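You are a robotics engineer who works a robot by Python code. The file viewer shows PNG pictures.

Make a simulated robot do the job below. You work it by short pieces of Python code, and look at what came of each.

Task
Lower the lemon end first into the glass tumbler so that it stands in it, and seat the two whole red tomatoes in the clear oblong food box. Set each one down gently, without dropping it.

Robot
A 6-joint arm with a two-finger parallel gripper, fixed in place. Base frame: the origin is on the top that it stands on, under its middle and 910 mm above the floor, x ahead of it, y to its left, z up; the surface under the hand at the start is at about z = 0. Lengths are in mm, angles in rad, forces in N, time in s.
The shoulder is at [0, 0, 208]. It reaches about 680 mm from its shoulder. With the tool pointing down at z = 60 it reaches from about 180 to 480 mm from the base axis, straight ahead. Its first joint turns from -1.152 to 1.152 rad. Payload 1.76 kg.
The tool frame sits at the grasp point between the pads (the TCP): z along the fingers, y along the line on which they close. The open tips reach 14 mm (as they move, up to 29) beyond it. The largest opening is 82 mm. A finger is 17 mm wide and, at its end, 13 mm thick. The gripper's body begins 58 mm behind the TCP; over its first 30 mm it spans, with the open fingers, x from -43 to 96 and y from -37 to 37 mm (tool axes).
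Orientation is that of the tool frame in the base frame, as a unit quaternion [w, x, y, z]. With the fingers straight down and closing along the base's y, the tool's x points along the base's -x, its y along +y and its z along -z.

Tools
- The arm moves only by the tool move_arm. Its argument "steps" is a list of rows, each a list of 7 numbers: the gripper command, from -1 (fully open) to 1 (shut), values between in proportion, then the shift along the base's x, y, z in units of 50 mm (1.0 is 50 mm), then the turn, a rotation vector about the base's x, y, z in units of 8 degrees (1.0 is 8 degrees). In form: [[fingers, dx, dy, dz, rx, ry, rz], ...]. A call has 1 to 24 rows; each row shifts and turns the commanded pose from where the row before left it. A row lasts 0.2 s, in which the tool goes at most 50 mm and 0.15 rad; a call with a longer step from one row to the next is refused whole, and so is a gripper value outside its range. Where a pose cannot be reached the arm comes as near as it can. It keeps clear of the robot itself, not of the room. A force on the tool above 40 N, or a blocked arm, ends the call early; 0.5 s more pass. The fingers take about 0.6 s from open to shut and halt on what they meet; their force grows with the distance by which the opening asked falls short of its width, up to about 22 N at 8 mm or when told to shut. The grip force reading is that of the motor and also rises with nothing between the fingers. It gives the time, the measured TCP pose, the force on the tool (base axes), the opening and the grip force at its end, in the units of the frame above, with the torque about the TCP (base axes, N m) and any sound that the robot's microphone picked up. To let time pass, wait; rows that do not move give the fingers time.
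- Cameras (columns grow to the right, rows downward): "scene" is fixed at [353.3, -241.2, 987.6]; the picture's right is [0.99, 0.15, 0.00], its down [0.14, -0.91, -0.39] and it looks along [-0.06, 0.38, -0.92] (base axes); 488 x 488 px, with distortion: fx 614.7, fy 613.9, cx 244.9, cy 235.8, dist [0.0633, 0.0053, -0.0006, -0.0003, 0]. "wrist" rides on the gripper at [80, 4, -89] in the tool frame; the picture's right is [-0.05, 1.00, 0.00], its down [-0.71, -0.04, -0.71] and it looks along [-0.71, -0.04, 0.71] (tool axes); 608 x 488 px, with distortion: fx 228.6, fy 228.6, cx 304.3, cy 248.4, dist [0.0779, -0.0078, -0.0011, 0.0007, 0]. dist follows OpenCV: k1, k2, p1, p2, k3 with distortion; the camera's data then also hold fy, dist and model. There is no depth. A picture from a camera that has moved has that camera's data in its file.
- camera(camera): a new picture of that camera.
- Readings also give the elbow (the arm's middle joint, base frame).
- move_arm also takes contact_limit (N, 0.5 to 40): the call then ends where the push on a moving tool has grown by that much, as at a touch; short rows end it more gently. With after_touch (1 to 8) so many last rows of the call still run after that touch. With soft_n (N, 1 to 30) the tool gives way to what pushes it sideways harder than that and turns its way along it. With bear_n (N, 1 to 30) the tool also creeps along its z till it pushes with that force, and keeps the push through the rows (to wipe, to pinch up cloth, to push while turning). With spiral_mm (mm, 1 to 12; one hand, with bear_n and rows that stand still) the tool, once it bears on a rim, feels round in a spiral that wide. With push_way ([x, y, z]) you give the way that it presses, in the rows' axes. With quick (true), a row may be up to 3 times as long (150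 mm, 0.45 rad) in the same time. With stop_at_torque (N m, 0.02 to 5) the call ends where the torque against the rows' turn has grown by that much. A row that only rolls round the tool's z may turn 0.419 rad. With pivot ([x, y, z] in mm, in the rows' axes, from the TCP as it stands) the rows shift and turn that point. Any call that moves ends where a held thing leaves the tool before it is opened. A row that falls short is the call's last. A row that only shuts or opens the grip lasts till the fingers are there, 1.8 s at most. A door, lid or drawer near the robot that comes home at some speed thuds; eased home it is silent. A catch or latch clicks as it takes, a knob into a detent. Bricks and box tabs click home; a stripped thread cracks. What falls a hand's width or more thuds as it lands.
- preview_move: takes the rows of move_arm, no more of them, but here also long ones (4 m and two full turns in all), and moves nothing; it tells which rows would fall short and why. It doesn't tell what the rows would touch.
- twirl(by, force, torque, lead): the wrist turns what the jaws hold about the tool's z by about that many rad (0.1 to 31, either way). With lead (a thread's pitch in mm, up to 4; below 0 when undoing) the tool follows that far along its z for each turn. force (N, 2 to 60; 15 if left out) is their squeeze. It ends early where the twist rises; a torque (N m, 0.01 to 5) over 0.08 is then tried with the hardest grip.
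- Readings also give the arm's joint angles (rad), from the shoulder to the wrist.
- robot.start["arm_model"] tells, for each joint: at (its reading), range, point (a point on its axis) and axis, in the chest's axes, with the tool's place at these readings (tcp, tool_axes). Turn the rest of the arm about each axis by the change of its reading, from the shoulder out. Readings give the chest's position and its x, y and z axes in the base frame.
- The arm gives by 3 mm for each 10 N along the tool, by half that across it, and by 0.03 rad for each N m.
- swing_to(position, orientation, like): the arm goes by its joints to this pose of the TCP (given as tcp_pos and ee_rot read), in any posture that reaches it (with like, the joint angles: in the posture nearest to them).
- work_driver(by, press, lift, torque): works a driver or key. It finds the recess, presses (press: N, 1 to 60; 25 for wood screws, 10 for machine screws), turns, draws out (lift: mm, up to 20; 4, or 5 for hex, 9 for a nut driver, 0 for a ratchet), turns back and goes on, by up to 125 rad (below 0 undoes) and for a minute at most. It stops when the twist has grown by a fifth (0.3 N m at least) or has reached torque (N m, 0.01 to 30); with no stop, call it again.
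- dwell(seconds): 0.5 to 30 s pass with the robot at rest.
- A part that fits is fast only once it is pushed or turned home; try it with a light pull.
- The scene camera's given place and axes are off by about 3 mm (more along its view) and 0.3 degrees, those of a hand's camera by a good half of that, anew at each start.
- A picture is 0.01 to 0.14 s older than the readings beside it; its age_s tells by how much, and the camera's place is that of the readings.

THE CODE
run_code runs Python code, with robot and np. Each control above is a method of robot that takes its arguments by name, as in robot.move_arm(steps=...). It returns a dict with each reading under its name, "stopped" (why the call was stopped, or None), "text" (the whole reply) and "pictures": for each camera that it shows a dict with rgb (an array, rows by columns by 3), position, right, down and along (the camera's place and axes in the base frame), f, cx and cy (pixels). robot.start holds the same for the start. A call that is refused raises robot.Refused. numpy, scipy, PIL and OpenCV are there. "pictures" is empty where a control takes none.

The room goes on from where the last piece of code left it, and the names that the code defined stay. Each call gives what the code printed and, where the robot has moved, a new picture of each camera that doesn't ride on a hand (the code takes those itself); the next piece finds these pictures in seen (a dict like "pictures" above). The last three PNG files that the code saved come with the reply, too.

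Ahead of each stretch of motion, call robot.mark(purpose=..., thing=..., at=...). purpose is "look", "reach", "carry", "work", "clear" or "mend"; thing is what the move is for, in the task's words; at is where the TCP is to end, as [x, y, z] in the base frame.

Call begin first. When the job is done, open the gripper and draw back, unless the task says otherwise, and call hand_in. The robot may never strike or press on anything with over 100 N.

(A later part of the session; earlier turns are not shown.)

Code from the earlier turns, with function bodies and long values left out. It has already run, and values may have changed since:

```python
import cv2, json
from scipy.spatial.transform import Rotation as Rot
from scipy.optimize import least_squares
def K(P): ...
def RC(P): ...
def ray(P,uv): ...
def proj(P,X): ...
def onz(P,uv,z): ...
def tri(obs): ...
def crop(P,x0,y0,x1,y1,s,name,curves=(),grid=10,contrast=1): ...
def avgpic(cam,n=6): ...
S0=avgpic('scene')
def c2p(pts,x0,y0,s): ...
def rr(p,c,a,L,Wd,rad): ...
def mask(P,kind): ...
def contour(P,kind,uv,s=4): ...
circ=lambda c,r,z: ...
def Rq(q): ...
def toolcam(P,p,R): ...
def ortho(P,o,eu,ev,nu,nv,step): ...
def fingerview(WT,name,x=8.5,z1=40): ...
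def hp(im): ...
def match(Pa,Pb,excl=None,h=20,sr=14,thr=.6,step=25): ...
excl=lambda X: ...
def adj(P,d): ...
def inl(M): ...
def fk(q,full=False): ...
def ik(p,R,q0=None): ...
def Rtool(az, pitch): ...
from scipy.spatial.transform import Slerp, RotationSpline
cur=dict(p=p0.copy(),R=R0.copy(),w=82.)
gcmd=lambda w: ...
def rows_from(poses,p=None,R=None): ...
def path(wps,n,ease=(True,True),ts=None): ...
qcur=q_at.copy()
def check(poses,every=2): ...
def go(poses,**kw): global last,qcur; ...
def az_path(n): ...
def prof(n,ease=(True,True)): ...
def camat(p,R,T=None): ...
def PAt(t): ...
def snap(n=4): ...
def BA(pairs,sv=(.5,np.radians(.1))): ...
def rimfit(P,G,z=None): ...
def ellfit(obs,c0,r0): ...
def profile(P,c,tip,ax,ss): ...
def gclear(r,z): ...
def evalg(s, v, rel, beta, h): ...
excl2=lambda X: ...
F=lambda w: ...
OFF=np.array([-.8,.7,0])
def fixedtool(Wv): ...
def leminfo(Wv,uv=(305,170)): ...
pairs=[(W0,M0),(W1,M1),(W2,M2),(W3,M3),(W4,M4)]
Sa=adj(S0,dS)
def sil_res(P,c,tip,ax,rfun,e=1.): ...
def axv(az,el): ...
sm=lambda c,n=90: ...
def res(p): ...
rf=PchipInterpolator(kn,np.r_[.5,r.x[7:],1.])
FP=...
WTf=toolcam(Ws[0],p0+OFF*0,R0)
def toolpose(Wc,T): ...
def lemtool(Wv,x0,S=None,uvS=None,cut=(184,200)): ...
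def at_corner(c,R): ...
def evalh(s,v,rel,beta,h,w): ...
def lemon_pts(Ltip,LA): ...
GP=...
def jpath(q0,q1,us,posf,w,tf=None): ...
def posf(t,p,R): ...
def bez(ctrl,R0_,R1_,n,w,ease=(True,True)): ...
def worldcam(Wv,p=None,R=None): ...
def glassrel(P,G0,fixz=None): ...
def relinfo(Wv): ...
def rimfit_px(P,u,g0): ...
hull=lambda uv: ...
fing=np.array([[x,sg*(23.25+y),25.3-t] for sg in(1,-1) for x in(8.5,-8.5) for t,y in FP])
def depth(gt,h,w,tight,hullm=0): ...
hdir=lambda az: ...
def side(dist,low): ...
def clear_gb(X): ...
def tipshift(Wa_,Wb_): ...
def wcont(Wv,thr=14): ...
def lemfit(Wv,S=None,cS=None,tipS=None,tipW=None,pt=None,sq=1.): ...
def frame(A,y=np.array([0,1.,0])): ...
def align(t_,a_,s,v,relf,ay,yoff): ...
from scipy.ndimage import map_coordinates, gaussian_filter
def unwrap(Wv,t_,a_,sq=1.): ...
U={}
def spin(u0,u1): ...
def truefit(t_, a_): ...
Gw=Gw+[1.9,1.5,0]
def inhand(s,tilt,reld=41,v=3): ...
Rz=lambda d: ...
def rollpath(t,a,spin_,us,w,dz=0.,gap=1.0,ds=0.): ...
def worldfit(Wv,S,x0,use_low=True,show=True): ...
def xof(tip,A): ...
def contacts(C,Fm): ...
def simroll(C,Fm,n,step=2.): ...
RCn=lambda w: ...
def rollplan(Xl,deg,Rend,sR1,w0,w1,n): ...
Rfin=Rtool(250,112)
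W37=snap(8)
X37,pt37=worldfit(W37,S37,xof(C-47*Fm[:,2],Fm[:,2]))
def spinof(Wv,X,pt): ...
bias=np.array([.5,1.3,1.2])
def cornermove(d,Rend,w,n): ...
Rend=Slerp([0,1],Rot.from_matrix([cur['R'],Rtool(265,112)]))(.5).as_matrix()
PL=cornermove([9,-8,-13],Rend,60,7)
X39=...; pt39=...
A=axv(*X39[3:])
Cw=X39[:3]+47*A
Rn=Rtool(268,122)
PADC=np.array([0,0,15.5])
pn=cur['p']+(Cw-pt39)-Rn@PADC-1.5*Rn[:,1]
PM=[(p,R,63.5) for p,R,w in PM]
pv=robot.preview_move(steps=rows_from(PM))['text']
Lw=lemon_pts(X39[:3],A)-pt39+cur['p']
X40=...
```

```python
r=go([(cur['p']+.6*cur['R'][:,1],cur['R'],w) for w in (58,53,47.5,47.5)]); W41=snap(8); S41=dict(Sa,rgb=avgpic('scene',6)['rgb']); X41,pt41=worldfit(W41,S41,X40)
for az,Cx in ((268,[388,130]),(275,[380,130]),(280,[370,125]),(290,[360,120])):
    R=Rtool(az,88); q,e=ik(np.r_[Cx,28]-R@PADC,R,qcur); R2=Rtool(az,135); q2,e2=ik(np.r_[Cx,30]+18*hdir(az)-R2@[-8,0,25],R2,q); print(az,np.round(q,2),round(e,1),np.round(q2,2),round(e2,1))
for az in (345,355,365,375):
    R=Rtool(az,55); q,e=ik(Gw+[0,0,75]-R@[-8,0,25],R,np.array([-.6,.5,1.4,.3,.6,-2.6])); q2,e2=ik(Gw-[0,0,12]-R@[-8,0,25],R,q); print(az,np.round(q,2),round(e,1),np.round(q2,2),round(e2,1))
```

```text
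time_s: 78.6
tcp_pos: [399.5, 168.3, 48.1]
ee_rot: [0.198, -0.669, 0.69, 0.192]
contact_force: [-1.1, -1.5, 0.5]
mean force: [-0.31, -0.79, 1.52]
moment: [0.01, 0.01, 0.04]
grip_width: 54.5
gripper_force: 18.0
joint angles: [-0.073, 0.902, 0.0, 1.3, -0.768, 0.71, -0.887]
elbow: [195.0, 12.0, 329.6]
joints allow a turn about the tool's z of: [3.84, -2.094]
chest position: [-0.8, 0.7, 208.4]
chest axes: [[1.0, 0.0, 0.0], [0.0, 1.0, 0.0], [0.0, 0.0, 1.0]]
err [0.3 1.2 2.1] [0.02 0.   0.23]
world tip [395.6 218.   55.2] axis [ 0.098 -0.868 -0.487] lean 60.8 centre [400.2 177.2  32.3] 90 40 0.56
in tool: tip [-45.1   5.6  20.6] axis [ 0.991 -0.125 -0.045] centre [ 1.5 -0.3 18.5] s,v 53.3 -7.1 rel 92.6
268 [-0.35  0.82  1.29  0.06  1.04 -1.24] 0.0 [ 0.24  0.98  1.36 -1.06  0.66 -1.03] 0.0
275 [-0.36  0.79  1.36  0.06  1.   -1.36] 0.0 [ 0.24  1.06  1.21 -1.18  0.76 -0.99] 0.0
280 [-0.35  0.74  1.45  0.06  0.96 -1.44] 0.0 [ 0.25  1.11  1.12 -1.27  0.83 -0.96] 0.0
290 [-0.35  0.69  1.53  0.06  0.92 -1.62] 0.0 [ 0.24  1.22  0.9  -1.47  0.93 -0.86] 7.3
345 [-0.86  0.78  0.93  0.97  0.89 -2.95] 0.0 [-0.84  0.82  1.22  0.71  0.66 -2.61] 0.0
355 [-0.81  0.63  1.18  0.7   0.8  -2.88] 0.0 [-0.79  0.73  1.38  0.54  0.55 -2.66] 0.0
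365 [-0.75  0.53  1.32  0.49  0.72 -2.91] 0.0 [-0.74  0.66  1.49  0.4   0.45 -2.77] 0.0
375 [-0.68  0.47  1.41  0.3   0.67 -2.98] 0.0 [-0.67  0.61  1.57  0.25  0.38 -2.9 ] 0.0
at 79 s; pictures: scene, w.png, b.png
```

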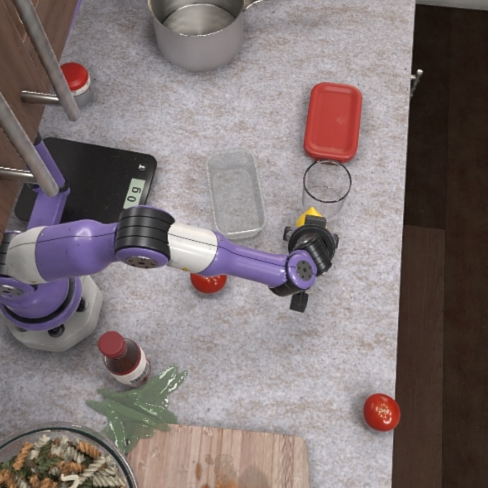

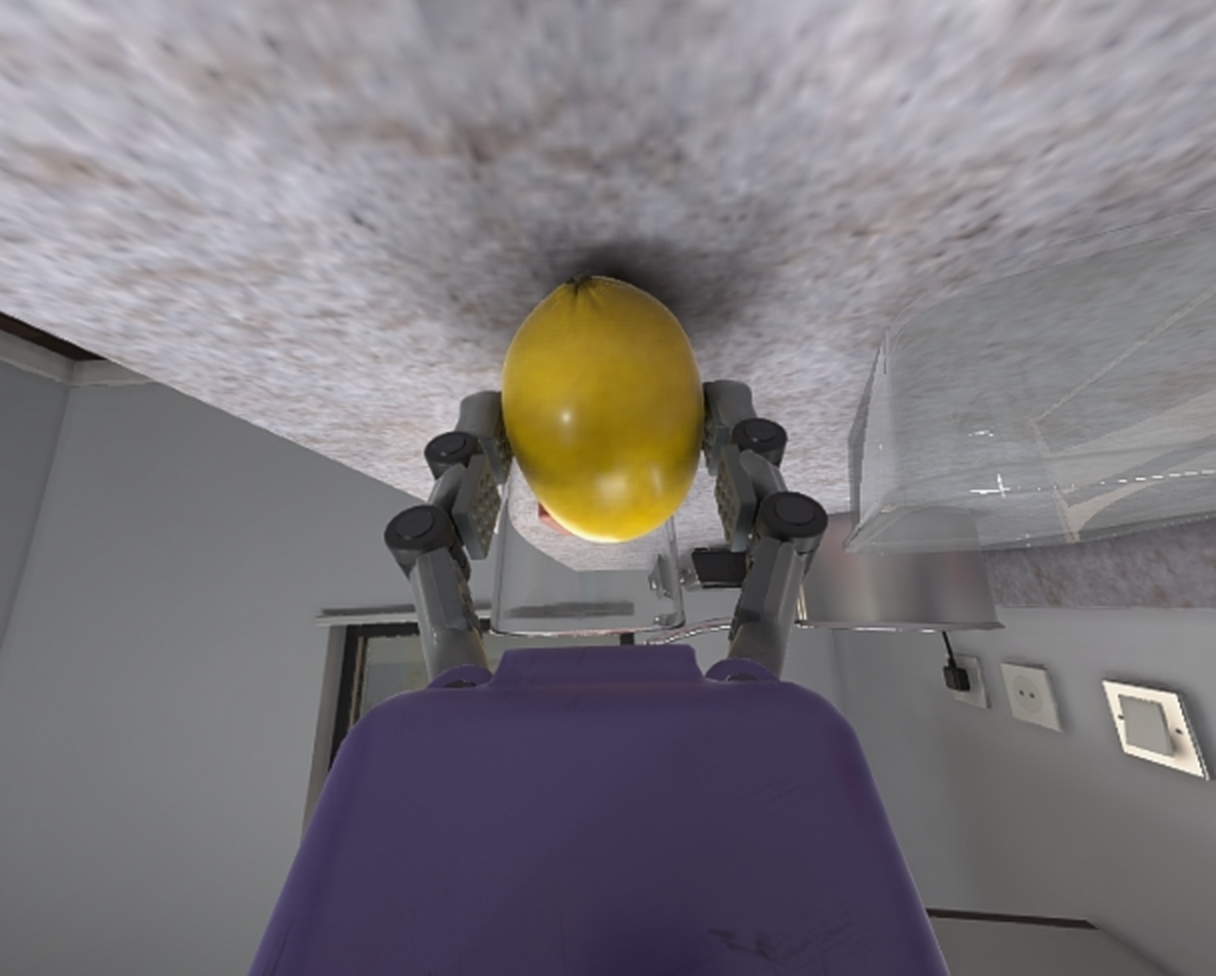

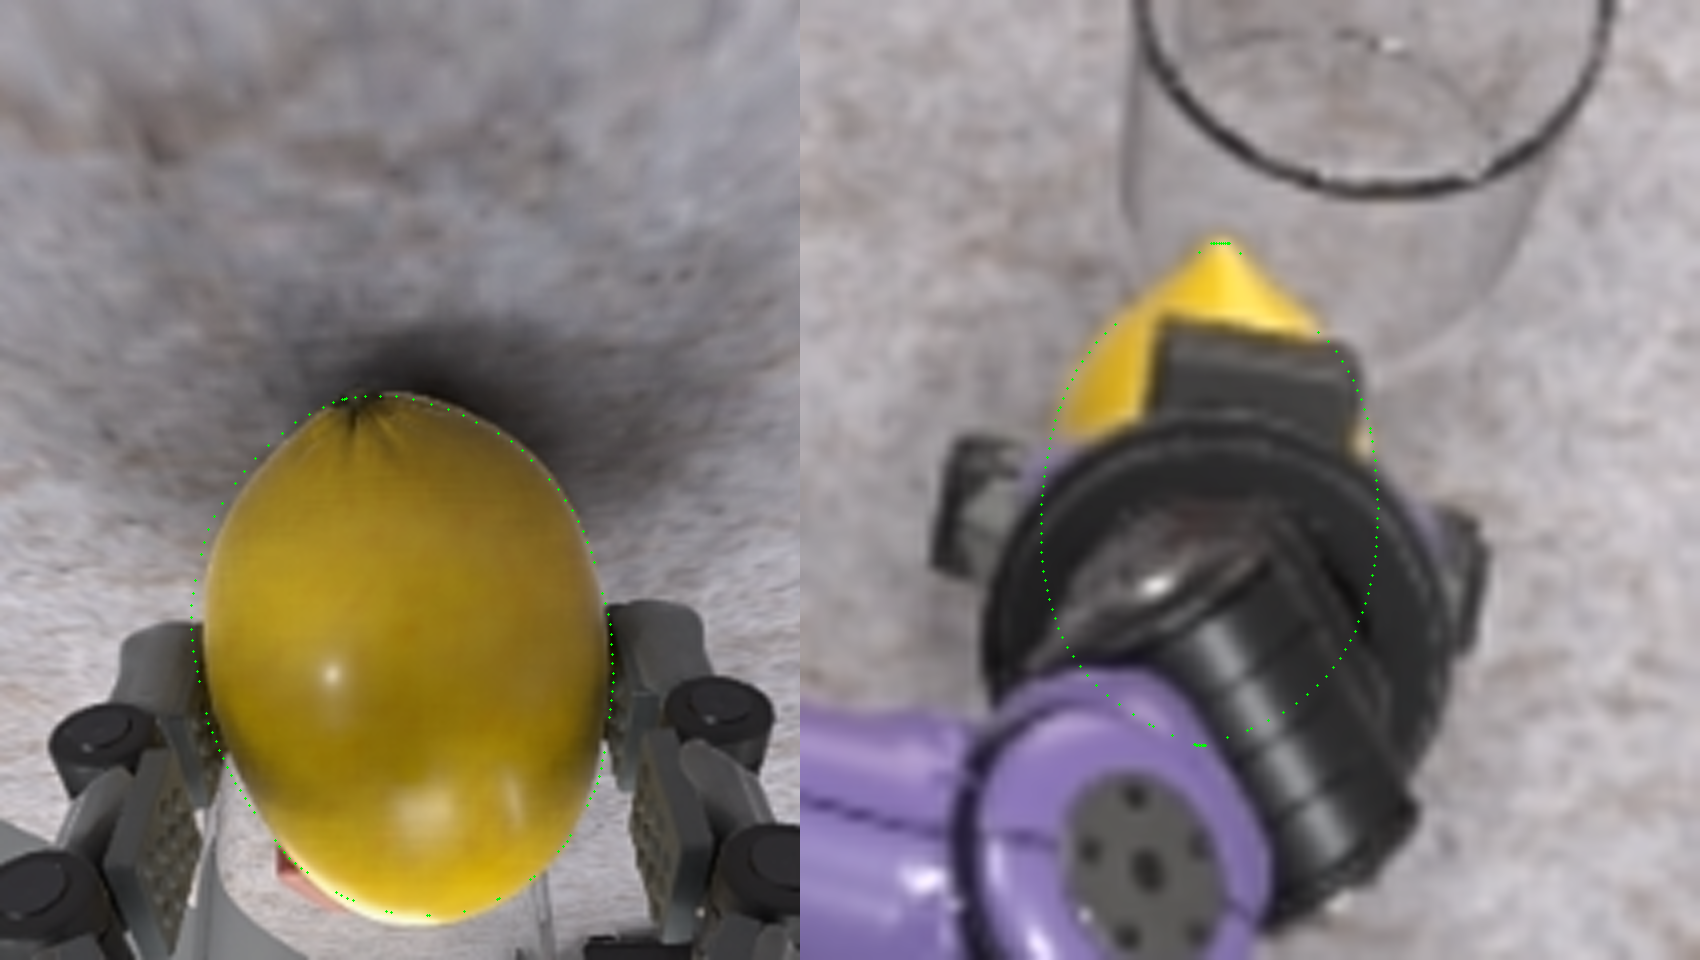

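```python
tH=np.array([-45.3,5.8,19.8]); aH=np.array([.992,-.122,-.03]); aH/=np.linalg.norm(aH); LH=lemon_pts(tH,aH); cH=tH+47*aH
bias=np.array([.6,.9,.6])
def holdpose(xy,low,R):
    p=np.r_[xy,0]-R@cH-bias-OFF; p[2]=low-(LH@R.T)[:,2].min()-bias[2]; return p
Rp=Rtool(261,88); sl=Slerp([0,1],Rot.from_matrix([cur['R'],Rp]))
wps=[(holdpose(xy,l,sl(t).as_matrix()),sl(t).as_matrix(),47.5) for xy,l,t in (([398,166],7,.12),([392,144],11,.65),([388,131],4,1))]
PN=path(wps,10); print([clear_gb(np.r_[LH,GP]@R.T+p+bias+OFF) for p,R,w in PN]); pv=robot.preview_move(steps=rows_from(PN))['text']; print(pv); check(PN,5)
if 'every row' in pv:
    robot.mark(purpose='mend',thing='lemon',at=[float(x) for x in holdpose([388,131],0,Rp)])
    r=go(PN)
    r=go([(cur['p']-[0,0,z],cur['R'],47.5) for z in np.arange(1,9)],contact_limit=2); W42=snap(); print((LH@W42['R'].T+W42['tcp'])[:,2].min())
```

```text
[(2.4, 33.6), (7.6, 33.8), (12.4, 33.9), (17.4, 33.8), (21.8, 33.6), (26.6, 33.7), (32.0, 34.1), (36.3, 34.6), (39.2, 34.9), (40.6, 35.1)]
every row is in reach
max step 7.595957358556111 0.08649920200545319
0 [399. 164.  49.] [-0.07  0.88  1.32 -0.74  0.72 -0.89] 0.0 [[193, 14, 335], [367, 27, 238], [395, 64, 216]] cam [394.  40.  69.]
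5 [392. 141.  57.] [-0.23  0.78  1.33 -0.3   0.96 -0.98] 0.0 [[175, 41, 355], [352, 82, 274], [390, 107, 249]] cam [380.  33. 119.]
9 [389. 131.  50.] [-0.35  0.82  1.28  0.06  1.06 -1.12] 0.0 [[174, 63, 348], [347, 126, 270], [390, 138, 244]] cam [374.  39. 133.]
time_s: 81.1
tcp_pos: [389.6, 132.6, 50.9]
ee_rot: [-0.017, -0.651, 0.759, -0.009]
contact_force: [-0.9, 0.0, -1.3]
moment: [0.0, -0.01, -0.01]
grip_width: 54.5
gripper_force: 17.2
joint angles: [-0.349, 0.827, 0.0, 1.257, 0.059, 1.082, -1.121]
elbow: [173.6, 68.1, 347.6]
joints allow a turn about the tool's z of: [4.014, -1.745]
chest position: [-0.8, 0.7, 208.4]
chest axes: [[1.0, 0.0, 0.0], [0.0, 1.0, 0.0], [0.0, 0.0, 1.0]]
err [1.  1.3 0.8] [-0.07  0.5   0.23]
time_s: 82.8
tcp_pos: [389.9, 132.8, 46.7]
ee_rot: [-0.017, -0.651, 0.759, -0.009]
contact_force: [-0.8, -0.8, 0.5]
moment: [-0.07, 0.03, -0.01]
grip_width: 54.5
gripper_force: 17.5
joint angles: [-0.349, 0.834, 0.0, 1.258, 0.059, 1.073, -1.121]
elbow: [174.1, 63.3, 342.1]
joints allow a turn about the tool's z of: [4.014, -1.745]
chest position: [-0.8, 0.7, 208.4]
chest axes: [[1.0, 0.0, 0.0], [0.0, 1.0, 0.0], [0.0, 0.0, 1.0]]
stopped in row 6: the force on the tool changed by as much as was asked; the commanded pose now lies on the row's line, as far along as the tool got
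err [1.3 1.5 4.6] [-0.07  0.5   0.23]
0.01784480383990683
at 83 s; pictures: scene, w.png
```

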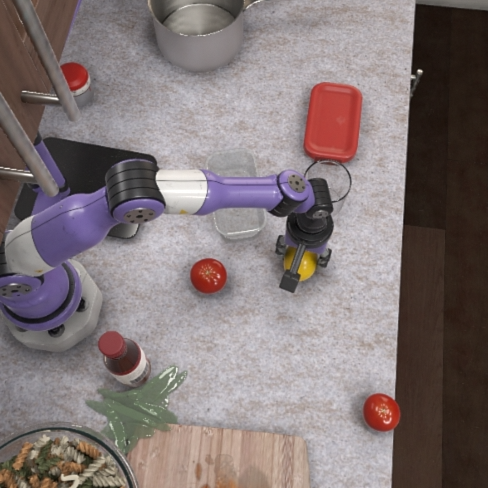

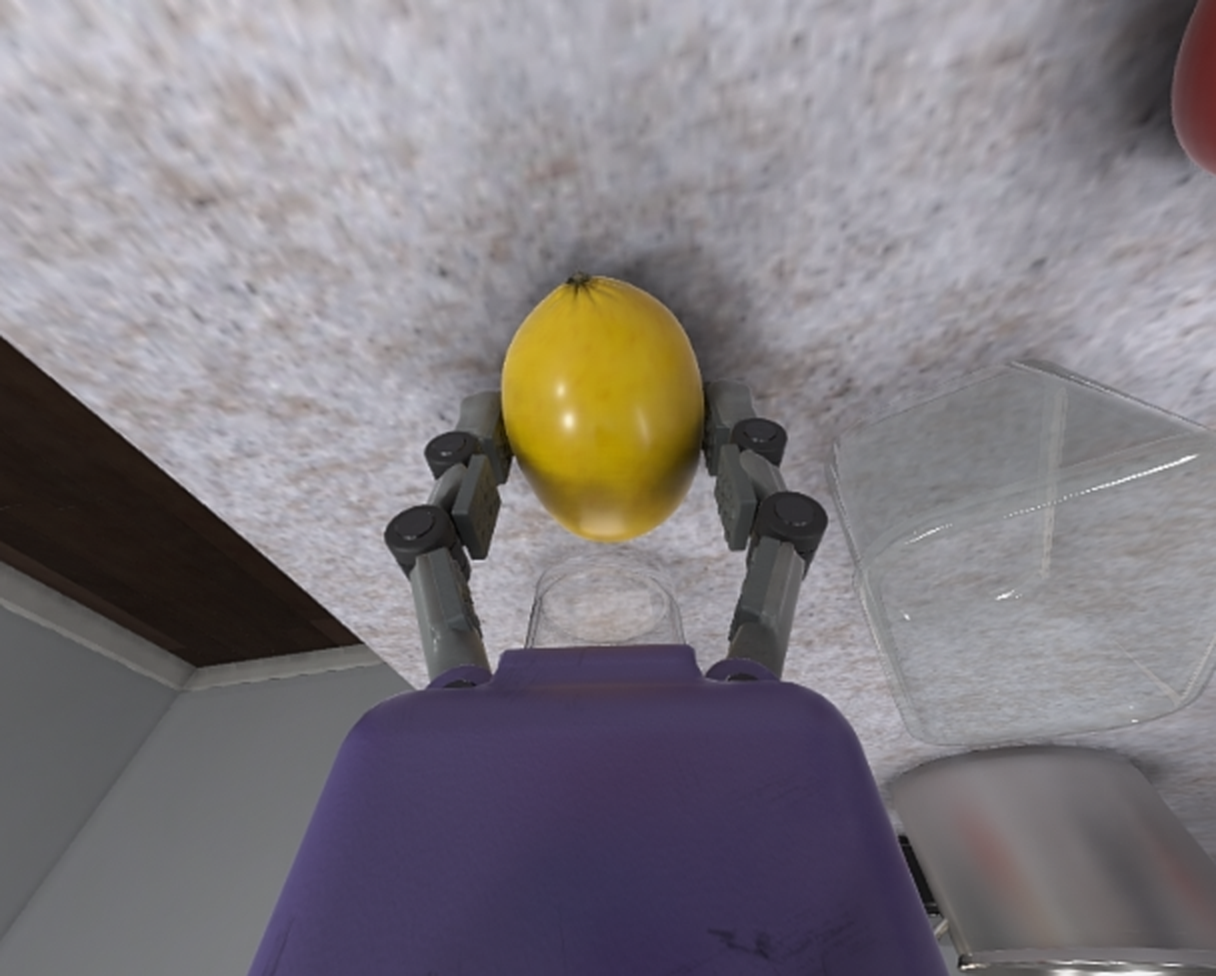

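```python
r=go([(cur['p'],cur['R'],w) for w in (60,67)]); W43=snap(8); S43=dict(Sa,rgb=avgpic('scene',6)['rgb'])
Rt=W43['R']; X43,pt43=worldfit(W43,S43,xof(W43['tcp']+OFF+Rt@tH,Rt@aH))
```

```text
time_s: 84.1
tcp_pos: [390.0, 132.8, 46.8]
ee_rot: [-0.016, -0.651, 0.759, -0.01]
contact_force: [0.6, -0.5, -0.3]
mean force: [-0.11, -0.03, 0.05]
moment: [-0.02, -0.01, 0.01]
grip_width: 66.8
gripper_force: 0.0
joint angles: [-0.349, 0.834, 0.0, 1.258, 0.059, 1.073, -1.121]
elbow: [174.1, 63.3, 342.1]
joints allow a turn about the tool's z of: [4.014, -1.745]
chest position: [-0.8, 0.7, 208.4]
chest axes: [[1.0, 0.0, 0.0], [0.0, 1.0, 0.0], [0.0, 0.0, 1.0]]
err [0.1 0.  0.1] [-0.01 -0.16  0.  ]
world tip [396.3 179.9  19.5] axis [-0.094 -0.973  0.21 ] lean 102.1 centre [391.9 134.1  29.4] 106 25 0.39
in tool: tip [-48.4   1.2  26.1] axis [ 0.983 -0.054 -0.173] centre [-2.2 -1.4 18. ] s,v 55.9 -9.0 rel 100.0
at 84 s; pictures: scene, w.png, b.png
```

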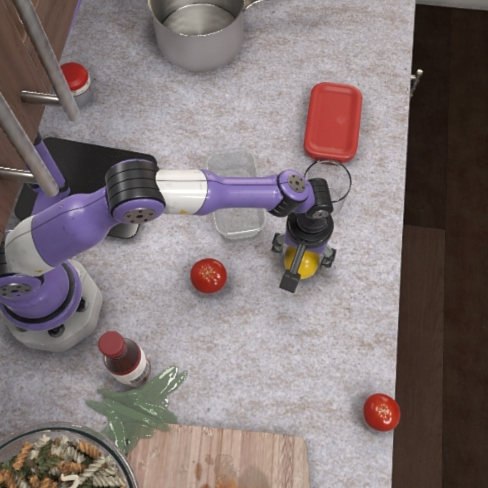

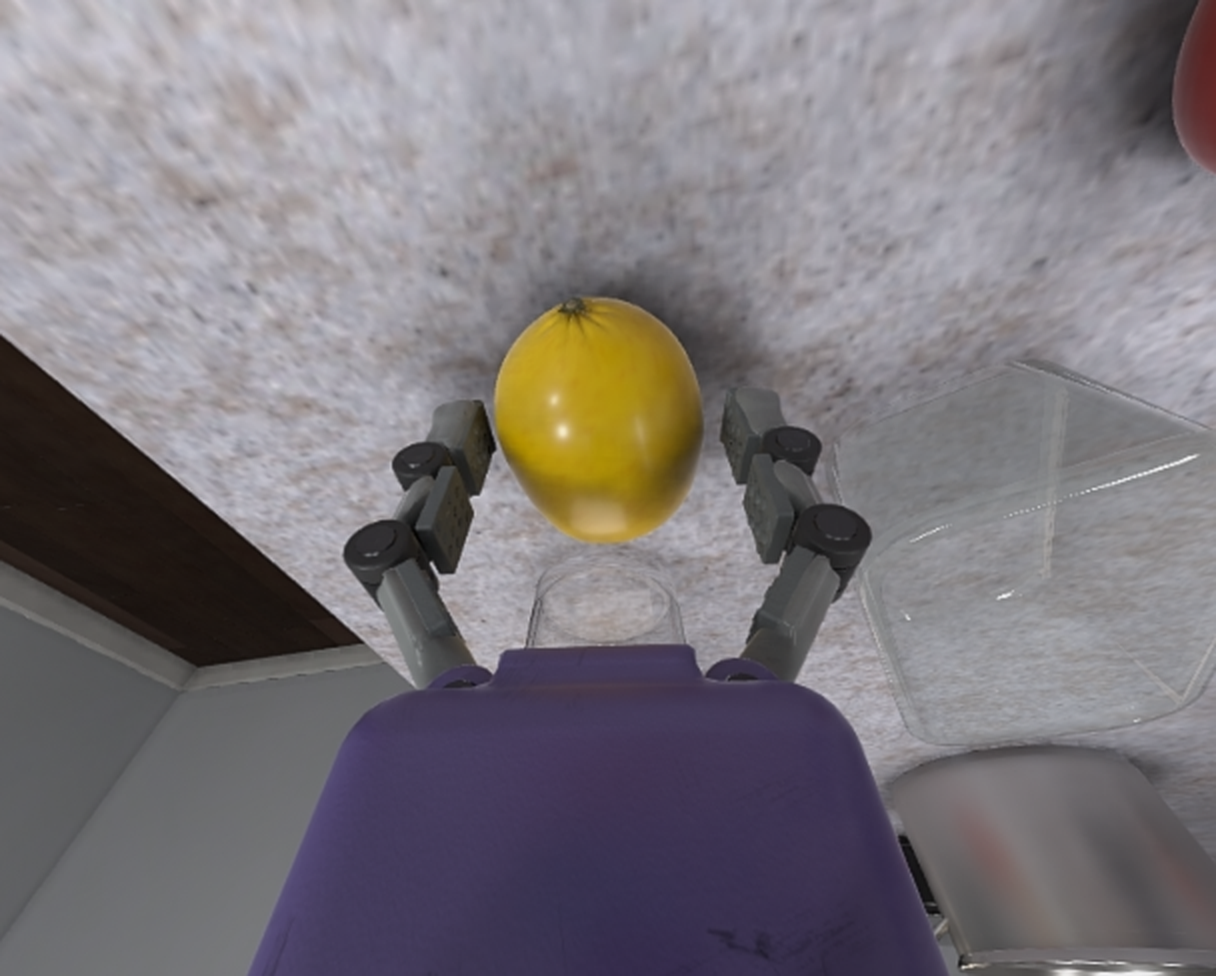

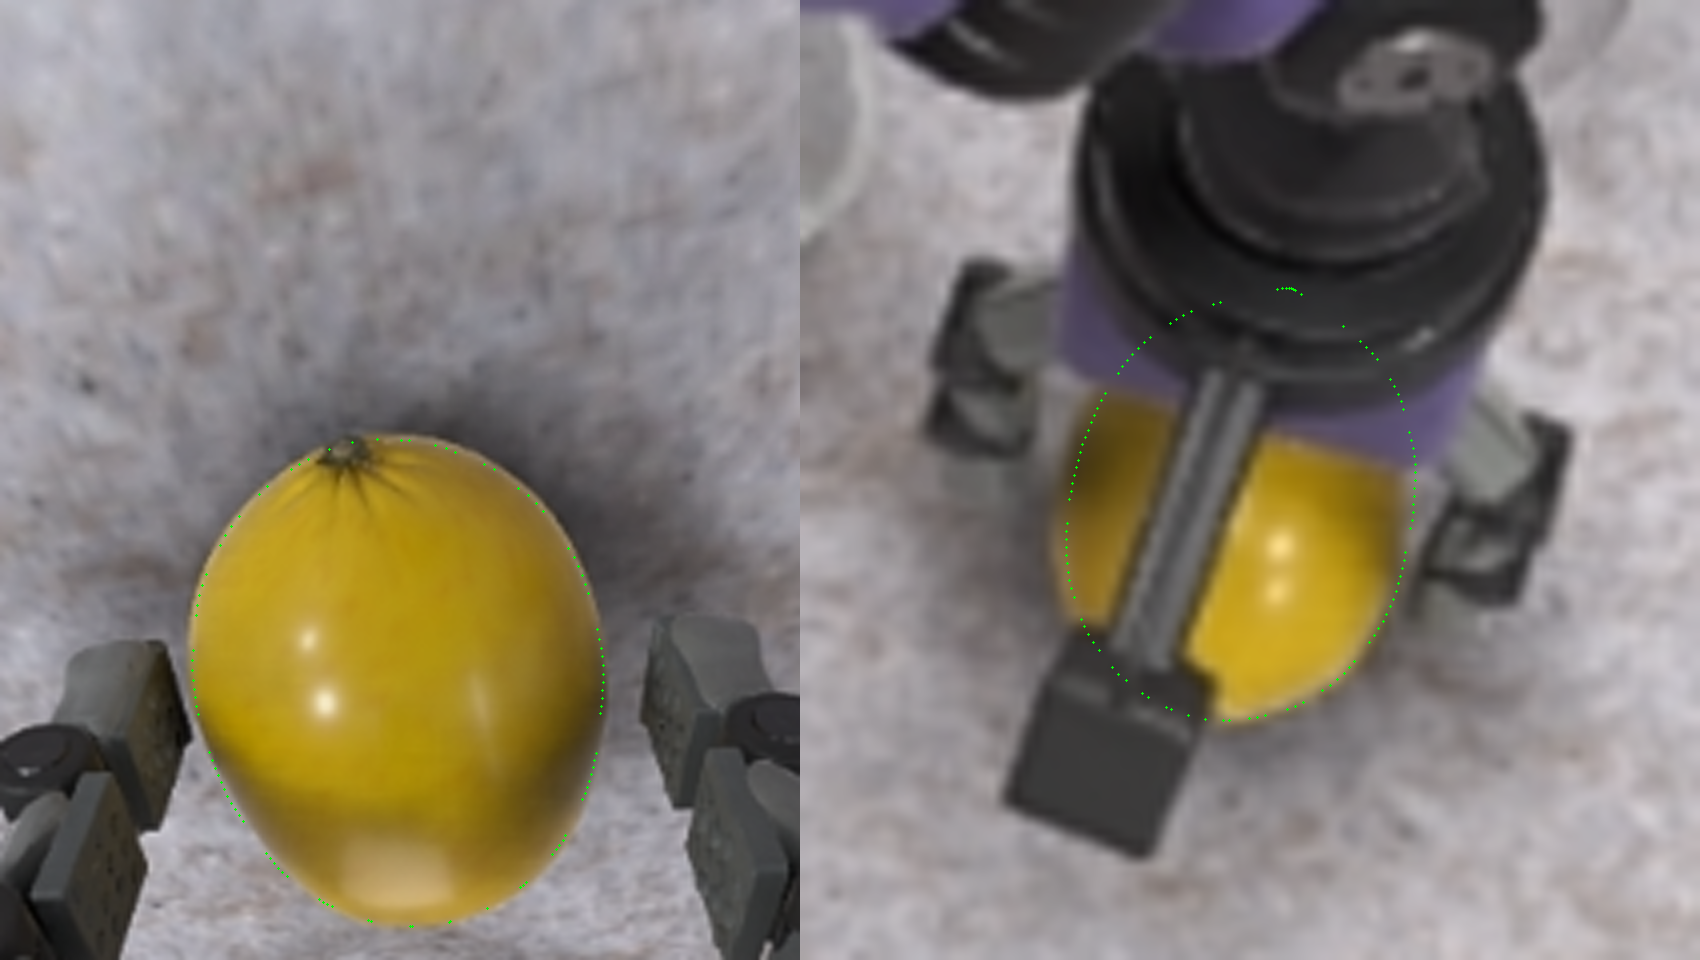

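```python
CB=np.array([-8.2,0,25.5]); A=axv(*X43[3:]); azl=np.degrees(X43[3])%360; Rs=Rtool(azl,133)
upl=np.array([0,0,1.])-A*A[2]; upl/=np.linalg.norm(upl)
cg=X43[:3]+67.6*A+0*upl; pn=cur['p']+(cg-pt43)-Rs@CB
PO=path([(pn,Rs,60)],10); PO=[(p,R,67 if i<6 else 58) for i,(p,R,w) in enumerate(PO)]; check(PO,3)
Lw=lemon_pts(X43[:3],A)-pt43+cur['p']
print([(round(((Lw-p)@R)[:,1].min(),1),round(((Lw-p)@R)[:,1].max(),1),round((GP@R.T+p)[:,2].min())) for p,R,w in PO])
pv=robot.preview_move(steps=rows_from(PO))['text']; print(pv)
if 'every row' in pv:
    robot.mark(purpose='reach',thing='lemon',at=[float(x) for x in pn])
    r=go(PO); W44=snap(8); S44=dict(Sa,rgb=avgpic('scene',6)['rgb']); X44,pt44=worldfit(W44,S44,X43)
```

```text
max step 6.0169966950382 0.11282326625528884
0 [390. 131.  47.] [-0.33  0.83  1.28  0.01  1.05 -1.1 ] 0.0 [[176, 60, 346], [350, 119, 267], [392, 133, 241]] cam [376.  37. 128.]
3 [389. 118.  46.] [-0.14  0.76  1.43 -0.37  0.86 -1.01] 0.0 [[175, 24, 359], [349, 47, 263], [385, 71, 235]] cam [375.   6. 101.]
6 [388. 100.  46.] [ 0.11  0.82  1.49 -0.78  0.67 -1.02] 0.0 [[184, -21, 348], [346, -39, 233], [377, -6, 209]] cam [375. -24.  60.]
9 [387.  91.  46.] [ 0.22  0.9   1.45 -0.98  0.62 -1.03] 0.0 [[192, -43, 331], [345, -78, 209], [375, -41, 188]] cam [375. -33.  39.]
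[(np.float64(-29.6), np.float64(27.0), 19), (np.float64(-29.3), np.float64(27.2), 19), (np.float64(-29.0), np.float64(27.5), 18), (np.float64(-28.7), np.float64(27.8), 18), (np.float64(-28.4), np.float64(28.0), 18), (np.float64(-28.2), np.float64(28.1), 18), (np.float64(-28.1), np.float64(28.2), 18), (np.float64(-28.1), np.float64(28.2), 19), (np.float64(-28.1), np.float64(28.1), 20), (np.float64(-28.1), np.float64(28.1), 20)]
every row is in reach
time_s: 86.5
tcp_pos: [387.6, 90.1, 46.1]
ee_rot: [0.273, -0.625, 0.688, 0.247]
contact_force: [0.3, 0.1, 0.6]
moment: [-0.01, 0.01, 0.03]
grip_width: 58.0
gripper_force: 0.1
joint angles: [0.229, 0.906, 0.0, 1.454, -0.983, 0.616, -1.038]
elbow: [191.7, -43.5, 328.7]
joints allow a turn about the tool's z of: [4.014, -1.92]
chest position: [-0.8, 0.7, 208.4]
chest axes: [[1.0, 0.0, 0.0], [0.0, 1.0, 0.0], [0.0, 0.0, 1.0]]
err [ 0.4 -0.7  0.1] [ 0.21 -0.1  -0.02]
world tip [390.4 182.   18.9] axis [ 0.022 -0.984  0.179] lean 100.3 centre [391.4 135.8  27.3] 103 59 0.5
in tool: tip [-48.    6.2  82.3] axis [ 0.589 -0.117 -0.799] centre [-20.3   0.7  44.7] s,v 79.4 -11.4 rel 143.6
at 86 s; pictures: scene, w.png, b.png
```

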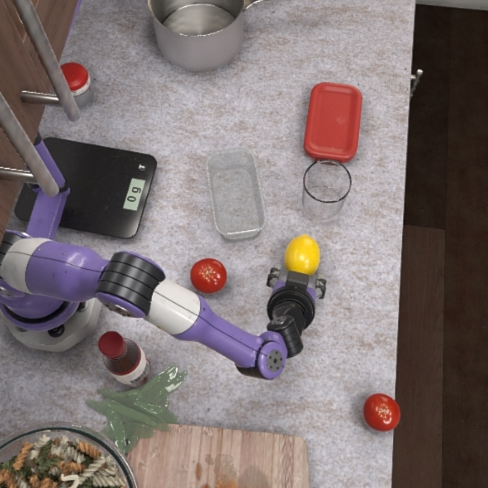

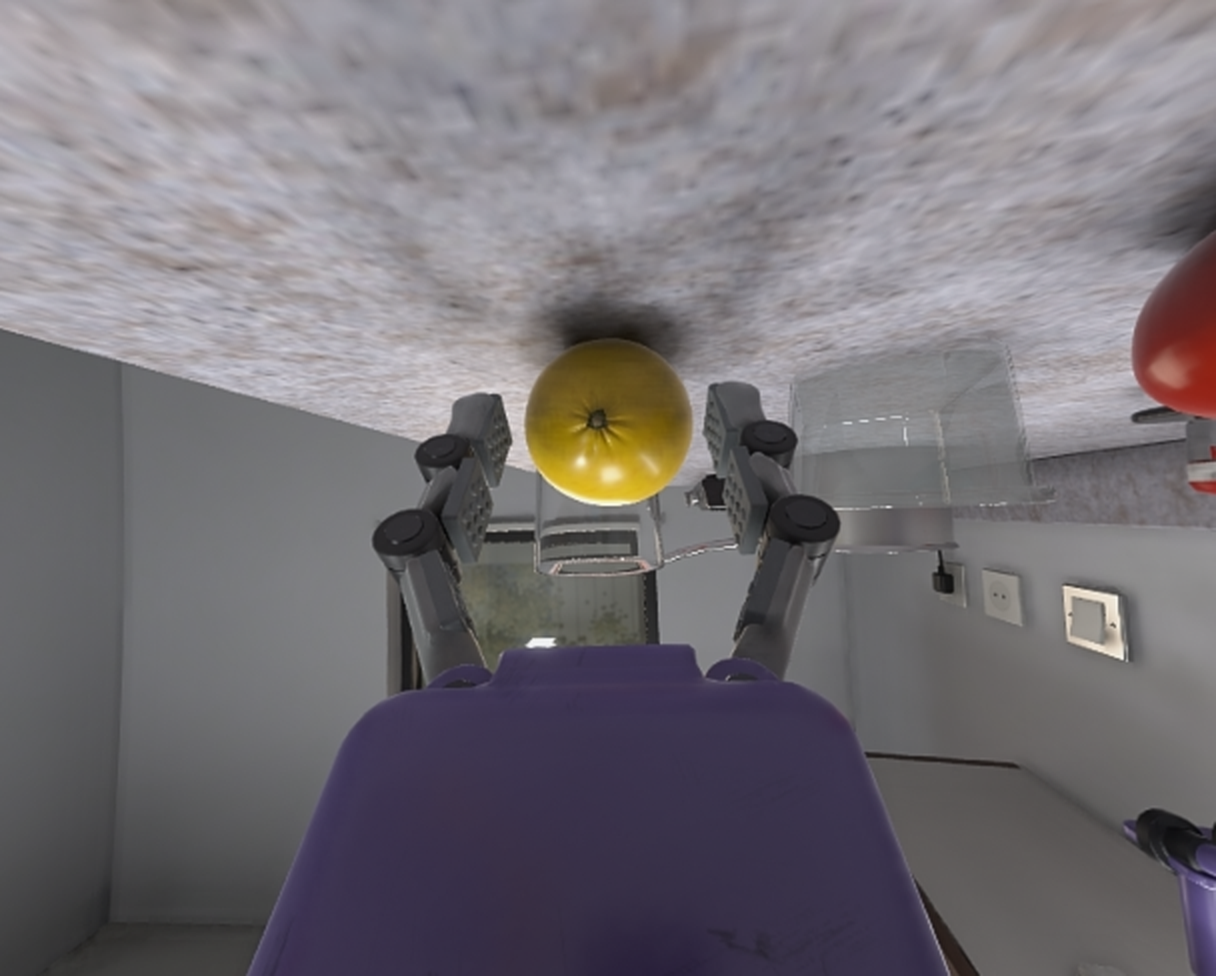

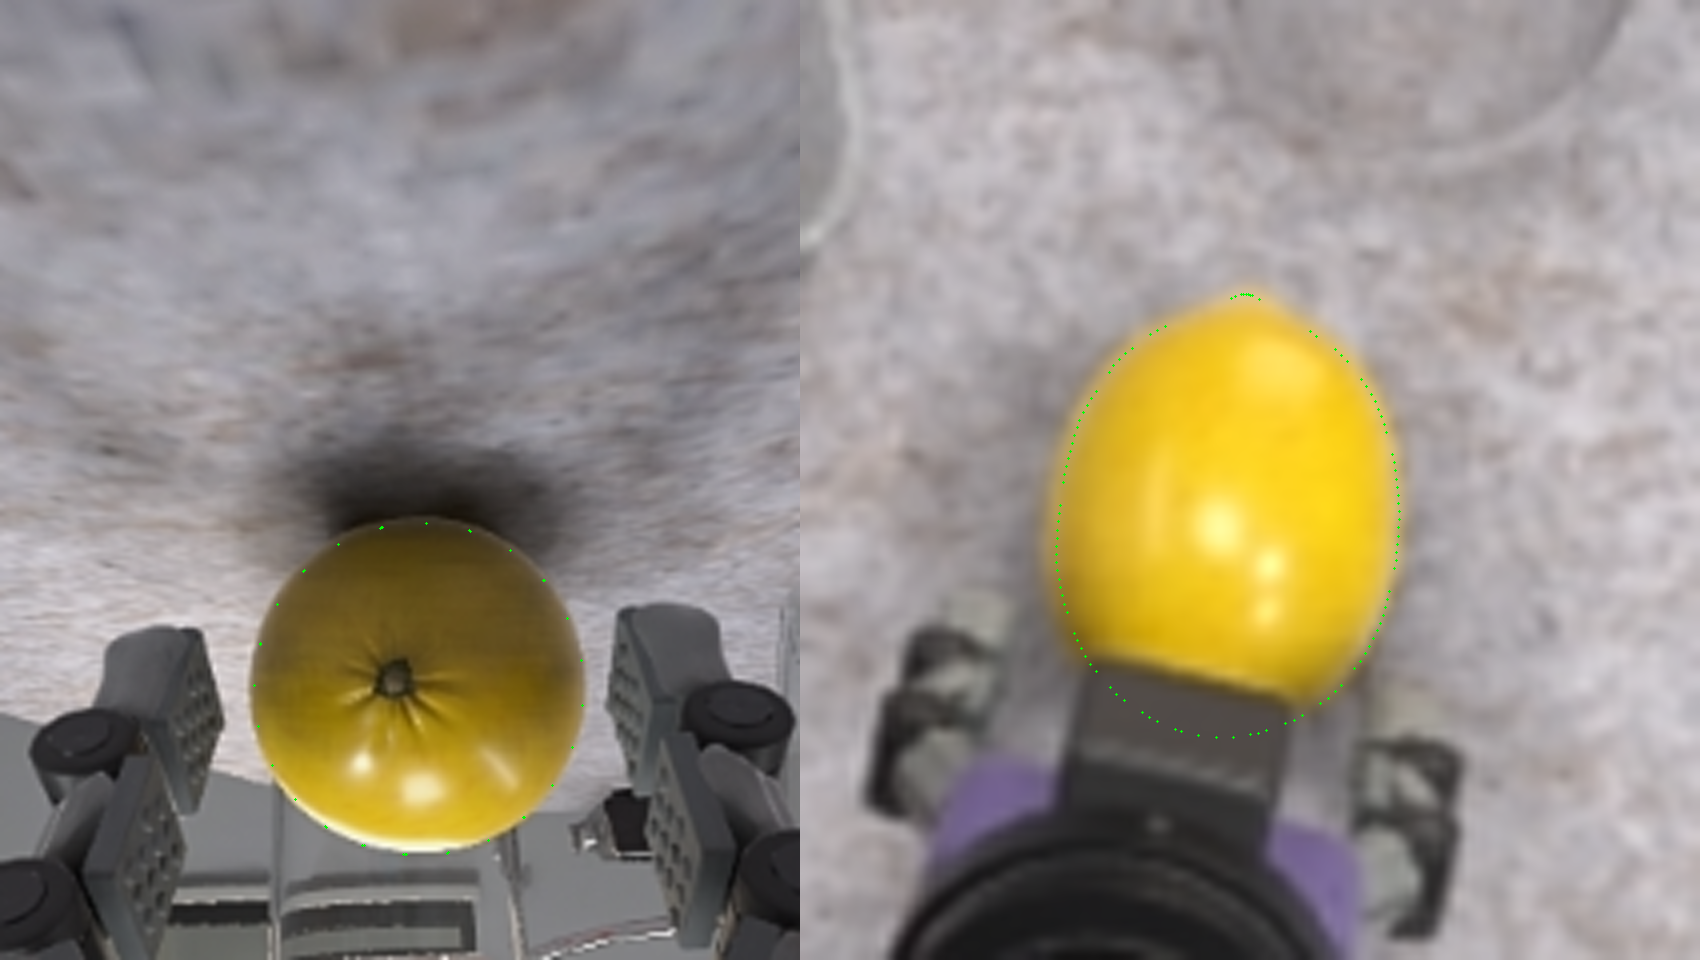

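```python
ex3=lambda X: excl(X) or np.linalg.norm(X[:2]-[391,135])<70
M43=inl(match(S0,W43,ex3,step=12,h=14,thr=.55)); print(len(M43))
_,_,Wx=BA(pairs+[(W43,M43)],sv=(.8,np.radians(.15))); P43=Wx[-1]; pt43b,Rt43b=toolpose(P43,WTf); print(pt43b-pt43,pt43b-W43['tcp'])
P44=camat(pt44,W44['R'],fixedtool(W44)); print(pt44-W44['tcp'],pt44-cur['p'])
st,e=tri([(P43,np.array([286.1,152.1])),(P44,np.array([298.4,209.1]))]); print('stem',st,e)
c=contour(S44,'y',(302,255)); tp=c[c[:,1].argmin()]; tp=c[c[:,1]<tp[1]+.3].mean(0); print(tp,[np.round(onz(Sa,[tp+[0,.3]],z)[0],1) for z in (15,17,19)],[np.linalg.norm(onz(Sa,[tp+[0,.3]],z)[0]-st) for z in (15,17,19)])
cs_=sm(c,80); cs_=cs_[cs_[:,1]<268]
ob=[(Sa,cs_),(P43,sm(contour(W43,'y',(300,210)),120)),(P44,sm(contour(W44,'y',(315,210)),120))]
def f(p):
    A=axv(*p[3:5]); return np.r_[np.concatenate([sil_res(P,c,p[:3],A,rf)+p[5] for P,c in ob]),(p[:3]+86.3*A-st)*4]
r=least_squares(f,np.r_[X44,0],loss='soft_l1',f_scale=.5,x_scale=[1,1,1,.02,.02,1]); XL=r.x[:5]; A=axv(*XL[3:]); print(np.round(XL[:3],1),np.degrees(XL[3:]),r.x[5],XL[:3]+86.3*A,np.std(r.fun))
cc=pt44+W44['R']@CB-XL[:3]; print('corner s',cc@A,'v',cc@upl,'lat',cc@np.cross(upl,A))
mk=np.array([[x,sg*(29+y),F(58)-1.7-t] for sg in(1,-1) for x in(-8.5,) for t,y in FP])
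crop(S44,260,228,335,305,13,'a.png',curves=[hull(proj(Sa,lemon_pts(XL[:3],A))),proj(Sa,mk@W44['R'].T+pt44)],grid=0);
```

```text
159
[-2.1  4.2  1.6] [-0.49 -0.   -0.11]
[ 0.4  1.3 -0.9] [ 0.12 -0.02  0.  ]
[-0.4  0.5  0.3] [ 0.06 -0.07  0.05]
[-1.1  0.4  0.6] [ 0.02 -0.09  0.02]
[ 0.8  0.2 -0. ] [ 0.   -0.02 -0.01]
[-0.4 -0.5 -0.7] [-0.04  0.07 -0.01]
[-0.4 -0.5 -0.7] [-0.03  0.07 -0.01]
[1.6 0.4 0.4] [ 0.11  0.02 -0.04]
rms 0.12834000160500655 [ 0.93140759 -0.98732583]
[-0.90359735 -0.40675812  0.63713848] [-0.50243196 -0.39396544  1.2447121 ]
[ 0.13304472  0.37654574 -0.09735971] [ 0.54561876 -0.2970887  -0.03800255]
stem [389.88512089  96.85543563  32.00713775] [array([-0.96,  0.08]), array([ 0.82, -0.12])]
[304.375 234.725] [array([391.1, 181.9,  15. ]), array([391., 181.,  17.]), array([390.9, 180.1,  19. ])] [np.float64(86.7334935247976), np.float64(85.4953753462503), np.float64(84.29581601280051)]
[393.  181.9  21.8] [-92.03333625   6.85062126] 0.33159151727278785 [389.913299    96.29181372  32.05525863] 0.8569635880328846
corner s 69.03833791775791 v -3.256883598985896 lat -0.5638228716163256
at 86 s; pictures: a.png
```

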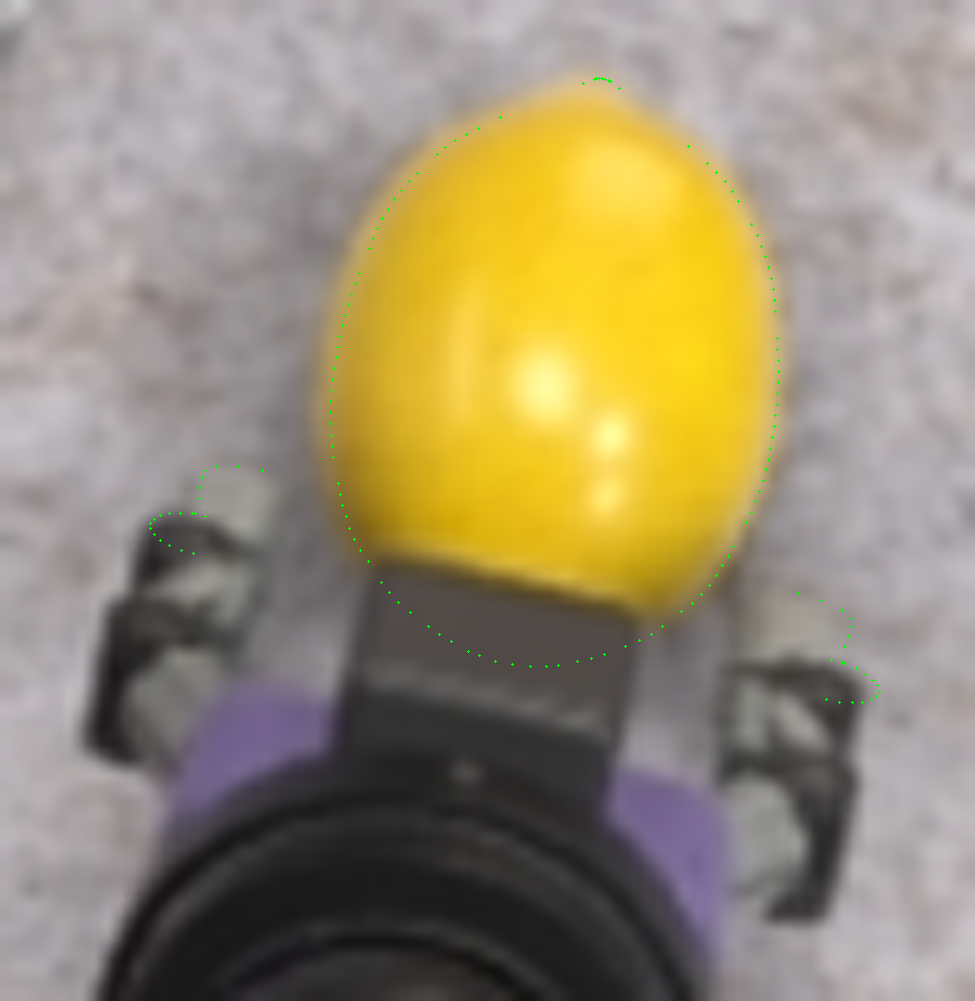

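```python
Dt=np.array([-np.sin(np.radians(37)),0,np.cos(np.radians(37))]); Vt=np.array([-Dt[2],0,Dt[0]])
def endon(Wv,stem_px=None):
    T=fixedtool(Wv); c=contour(Wv,'y',(318,210)); e=cv2.fitEllipse(c.astype(np.float32))
    g=Wv['rgb'].astype(float); b=gaussian_filter(g[...,0]-g[...,2],2.2); u0,v0=int(e[0][0]),int(e[0][1]); w_=b[v0-18:v0+18,u0-18:u0+18]; m=np.clip(w_.min()+25-w_,0,None); yy,xx=np.mgrid[v0-18:v0+18,u0-18:u0+18]; sp=np.array([(m*xx).sum(),(m*yy).sum()])/m.sum()
    out=[]
    for uv,dd in ((e[0],17),(sp,-18)):
        d=ray(T,uv)[0]; X=T['position']+d*((CB+dd*Dt-T['position'])@Dt)/(d@Dt)-CB; out.append((round(X[1],1),round(X@Vt,1)))
    print('centre px',np.round(e[0],1),'w,h',np.round([np.ptp(c[:,0]),np.ptp(c[:,1])],1),'stem px',np.round(sp,1),'(y,v) centre, stem',np.array(out).tolist())
endon(W44)
Rn=Rz(4.2)@cur['R']; cw=cur['p']+cur['R']@(CB+1.2*Dt-2*Vt+[0,-.4,0]); pn=cw-Rn@CB
PP=[(p,R,w) for (p,R,_),w in zip(path([(pn,Rn,58)],3),(58,58,54.5))]+[(pn,Rn,w) for w in (51,47.5,44,44,44)]
r=go(PP); W45=snap(8); endon(W45)
```

```text
centre px [303.8 211.2] w,h [81.  79.2] stem px [298.6 208.5] (y,v) centre, stem [[-0.0, -3.2], [-1.8, -4.1]]
time_s: 88.5
tcp_pos: [388.8, 91.2, 44.9]
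ee_rot: [0.264, -0.65, 0.665, 0.257]
contact_force: [-0.8, 0.4, 1.3]
mean force: [0.34, -0.06, 0.52]
moment: [0.01, 0.02, -0.01]
grip_width: 45.5
gripper_force: 4.4
joint angles: [0.225, 0.962, 0.0, 1.353, -1.042, 0.679, -1.023]
elbow: [199.2, -44.4, 320.2]
joints allow a turn about the tool's z of: [4.014, -1.92]
chest position: [-0.8, 0.7, 208.4]
chest axes: [[1.0, 0.0, 0.0], [0.0, 1.0, 0.0], [0.0, 0.0, 1.0]]
err [-0.6 -0.3  1. ] [ 0.23 -0.08 -0.03]
centre px [303.9 214.1] w,h [78.8 81. ] stem px [303.8 211.5] (y,v) centre, stem [[-0.0, -1.3], [1.0, -2.4]]
at 89 s; pictures: scene, w.png
```

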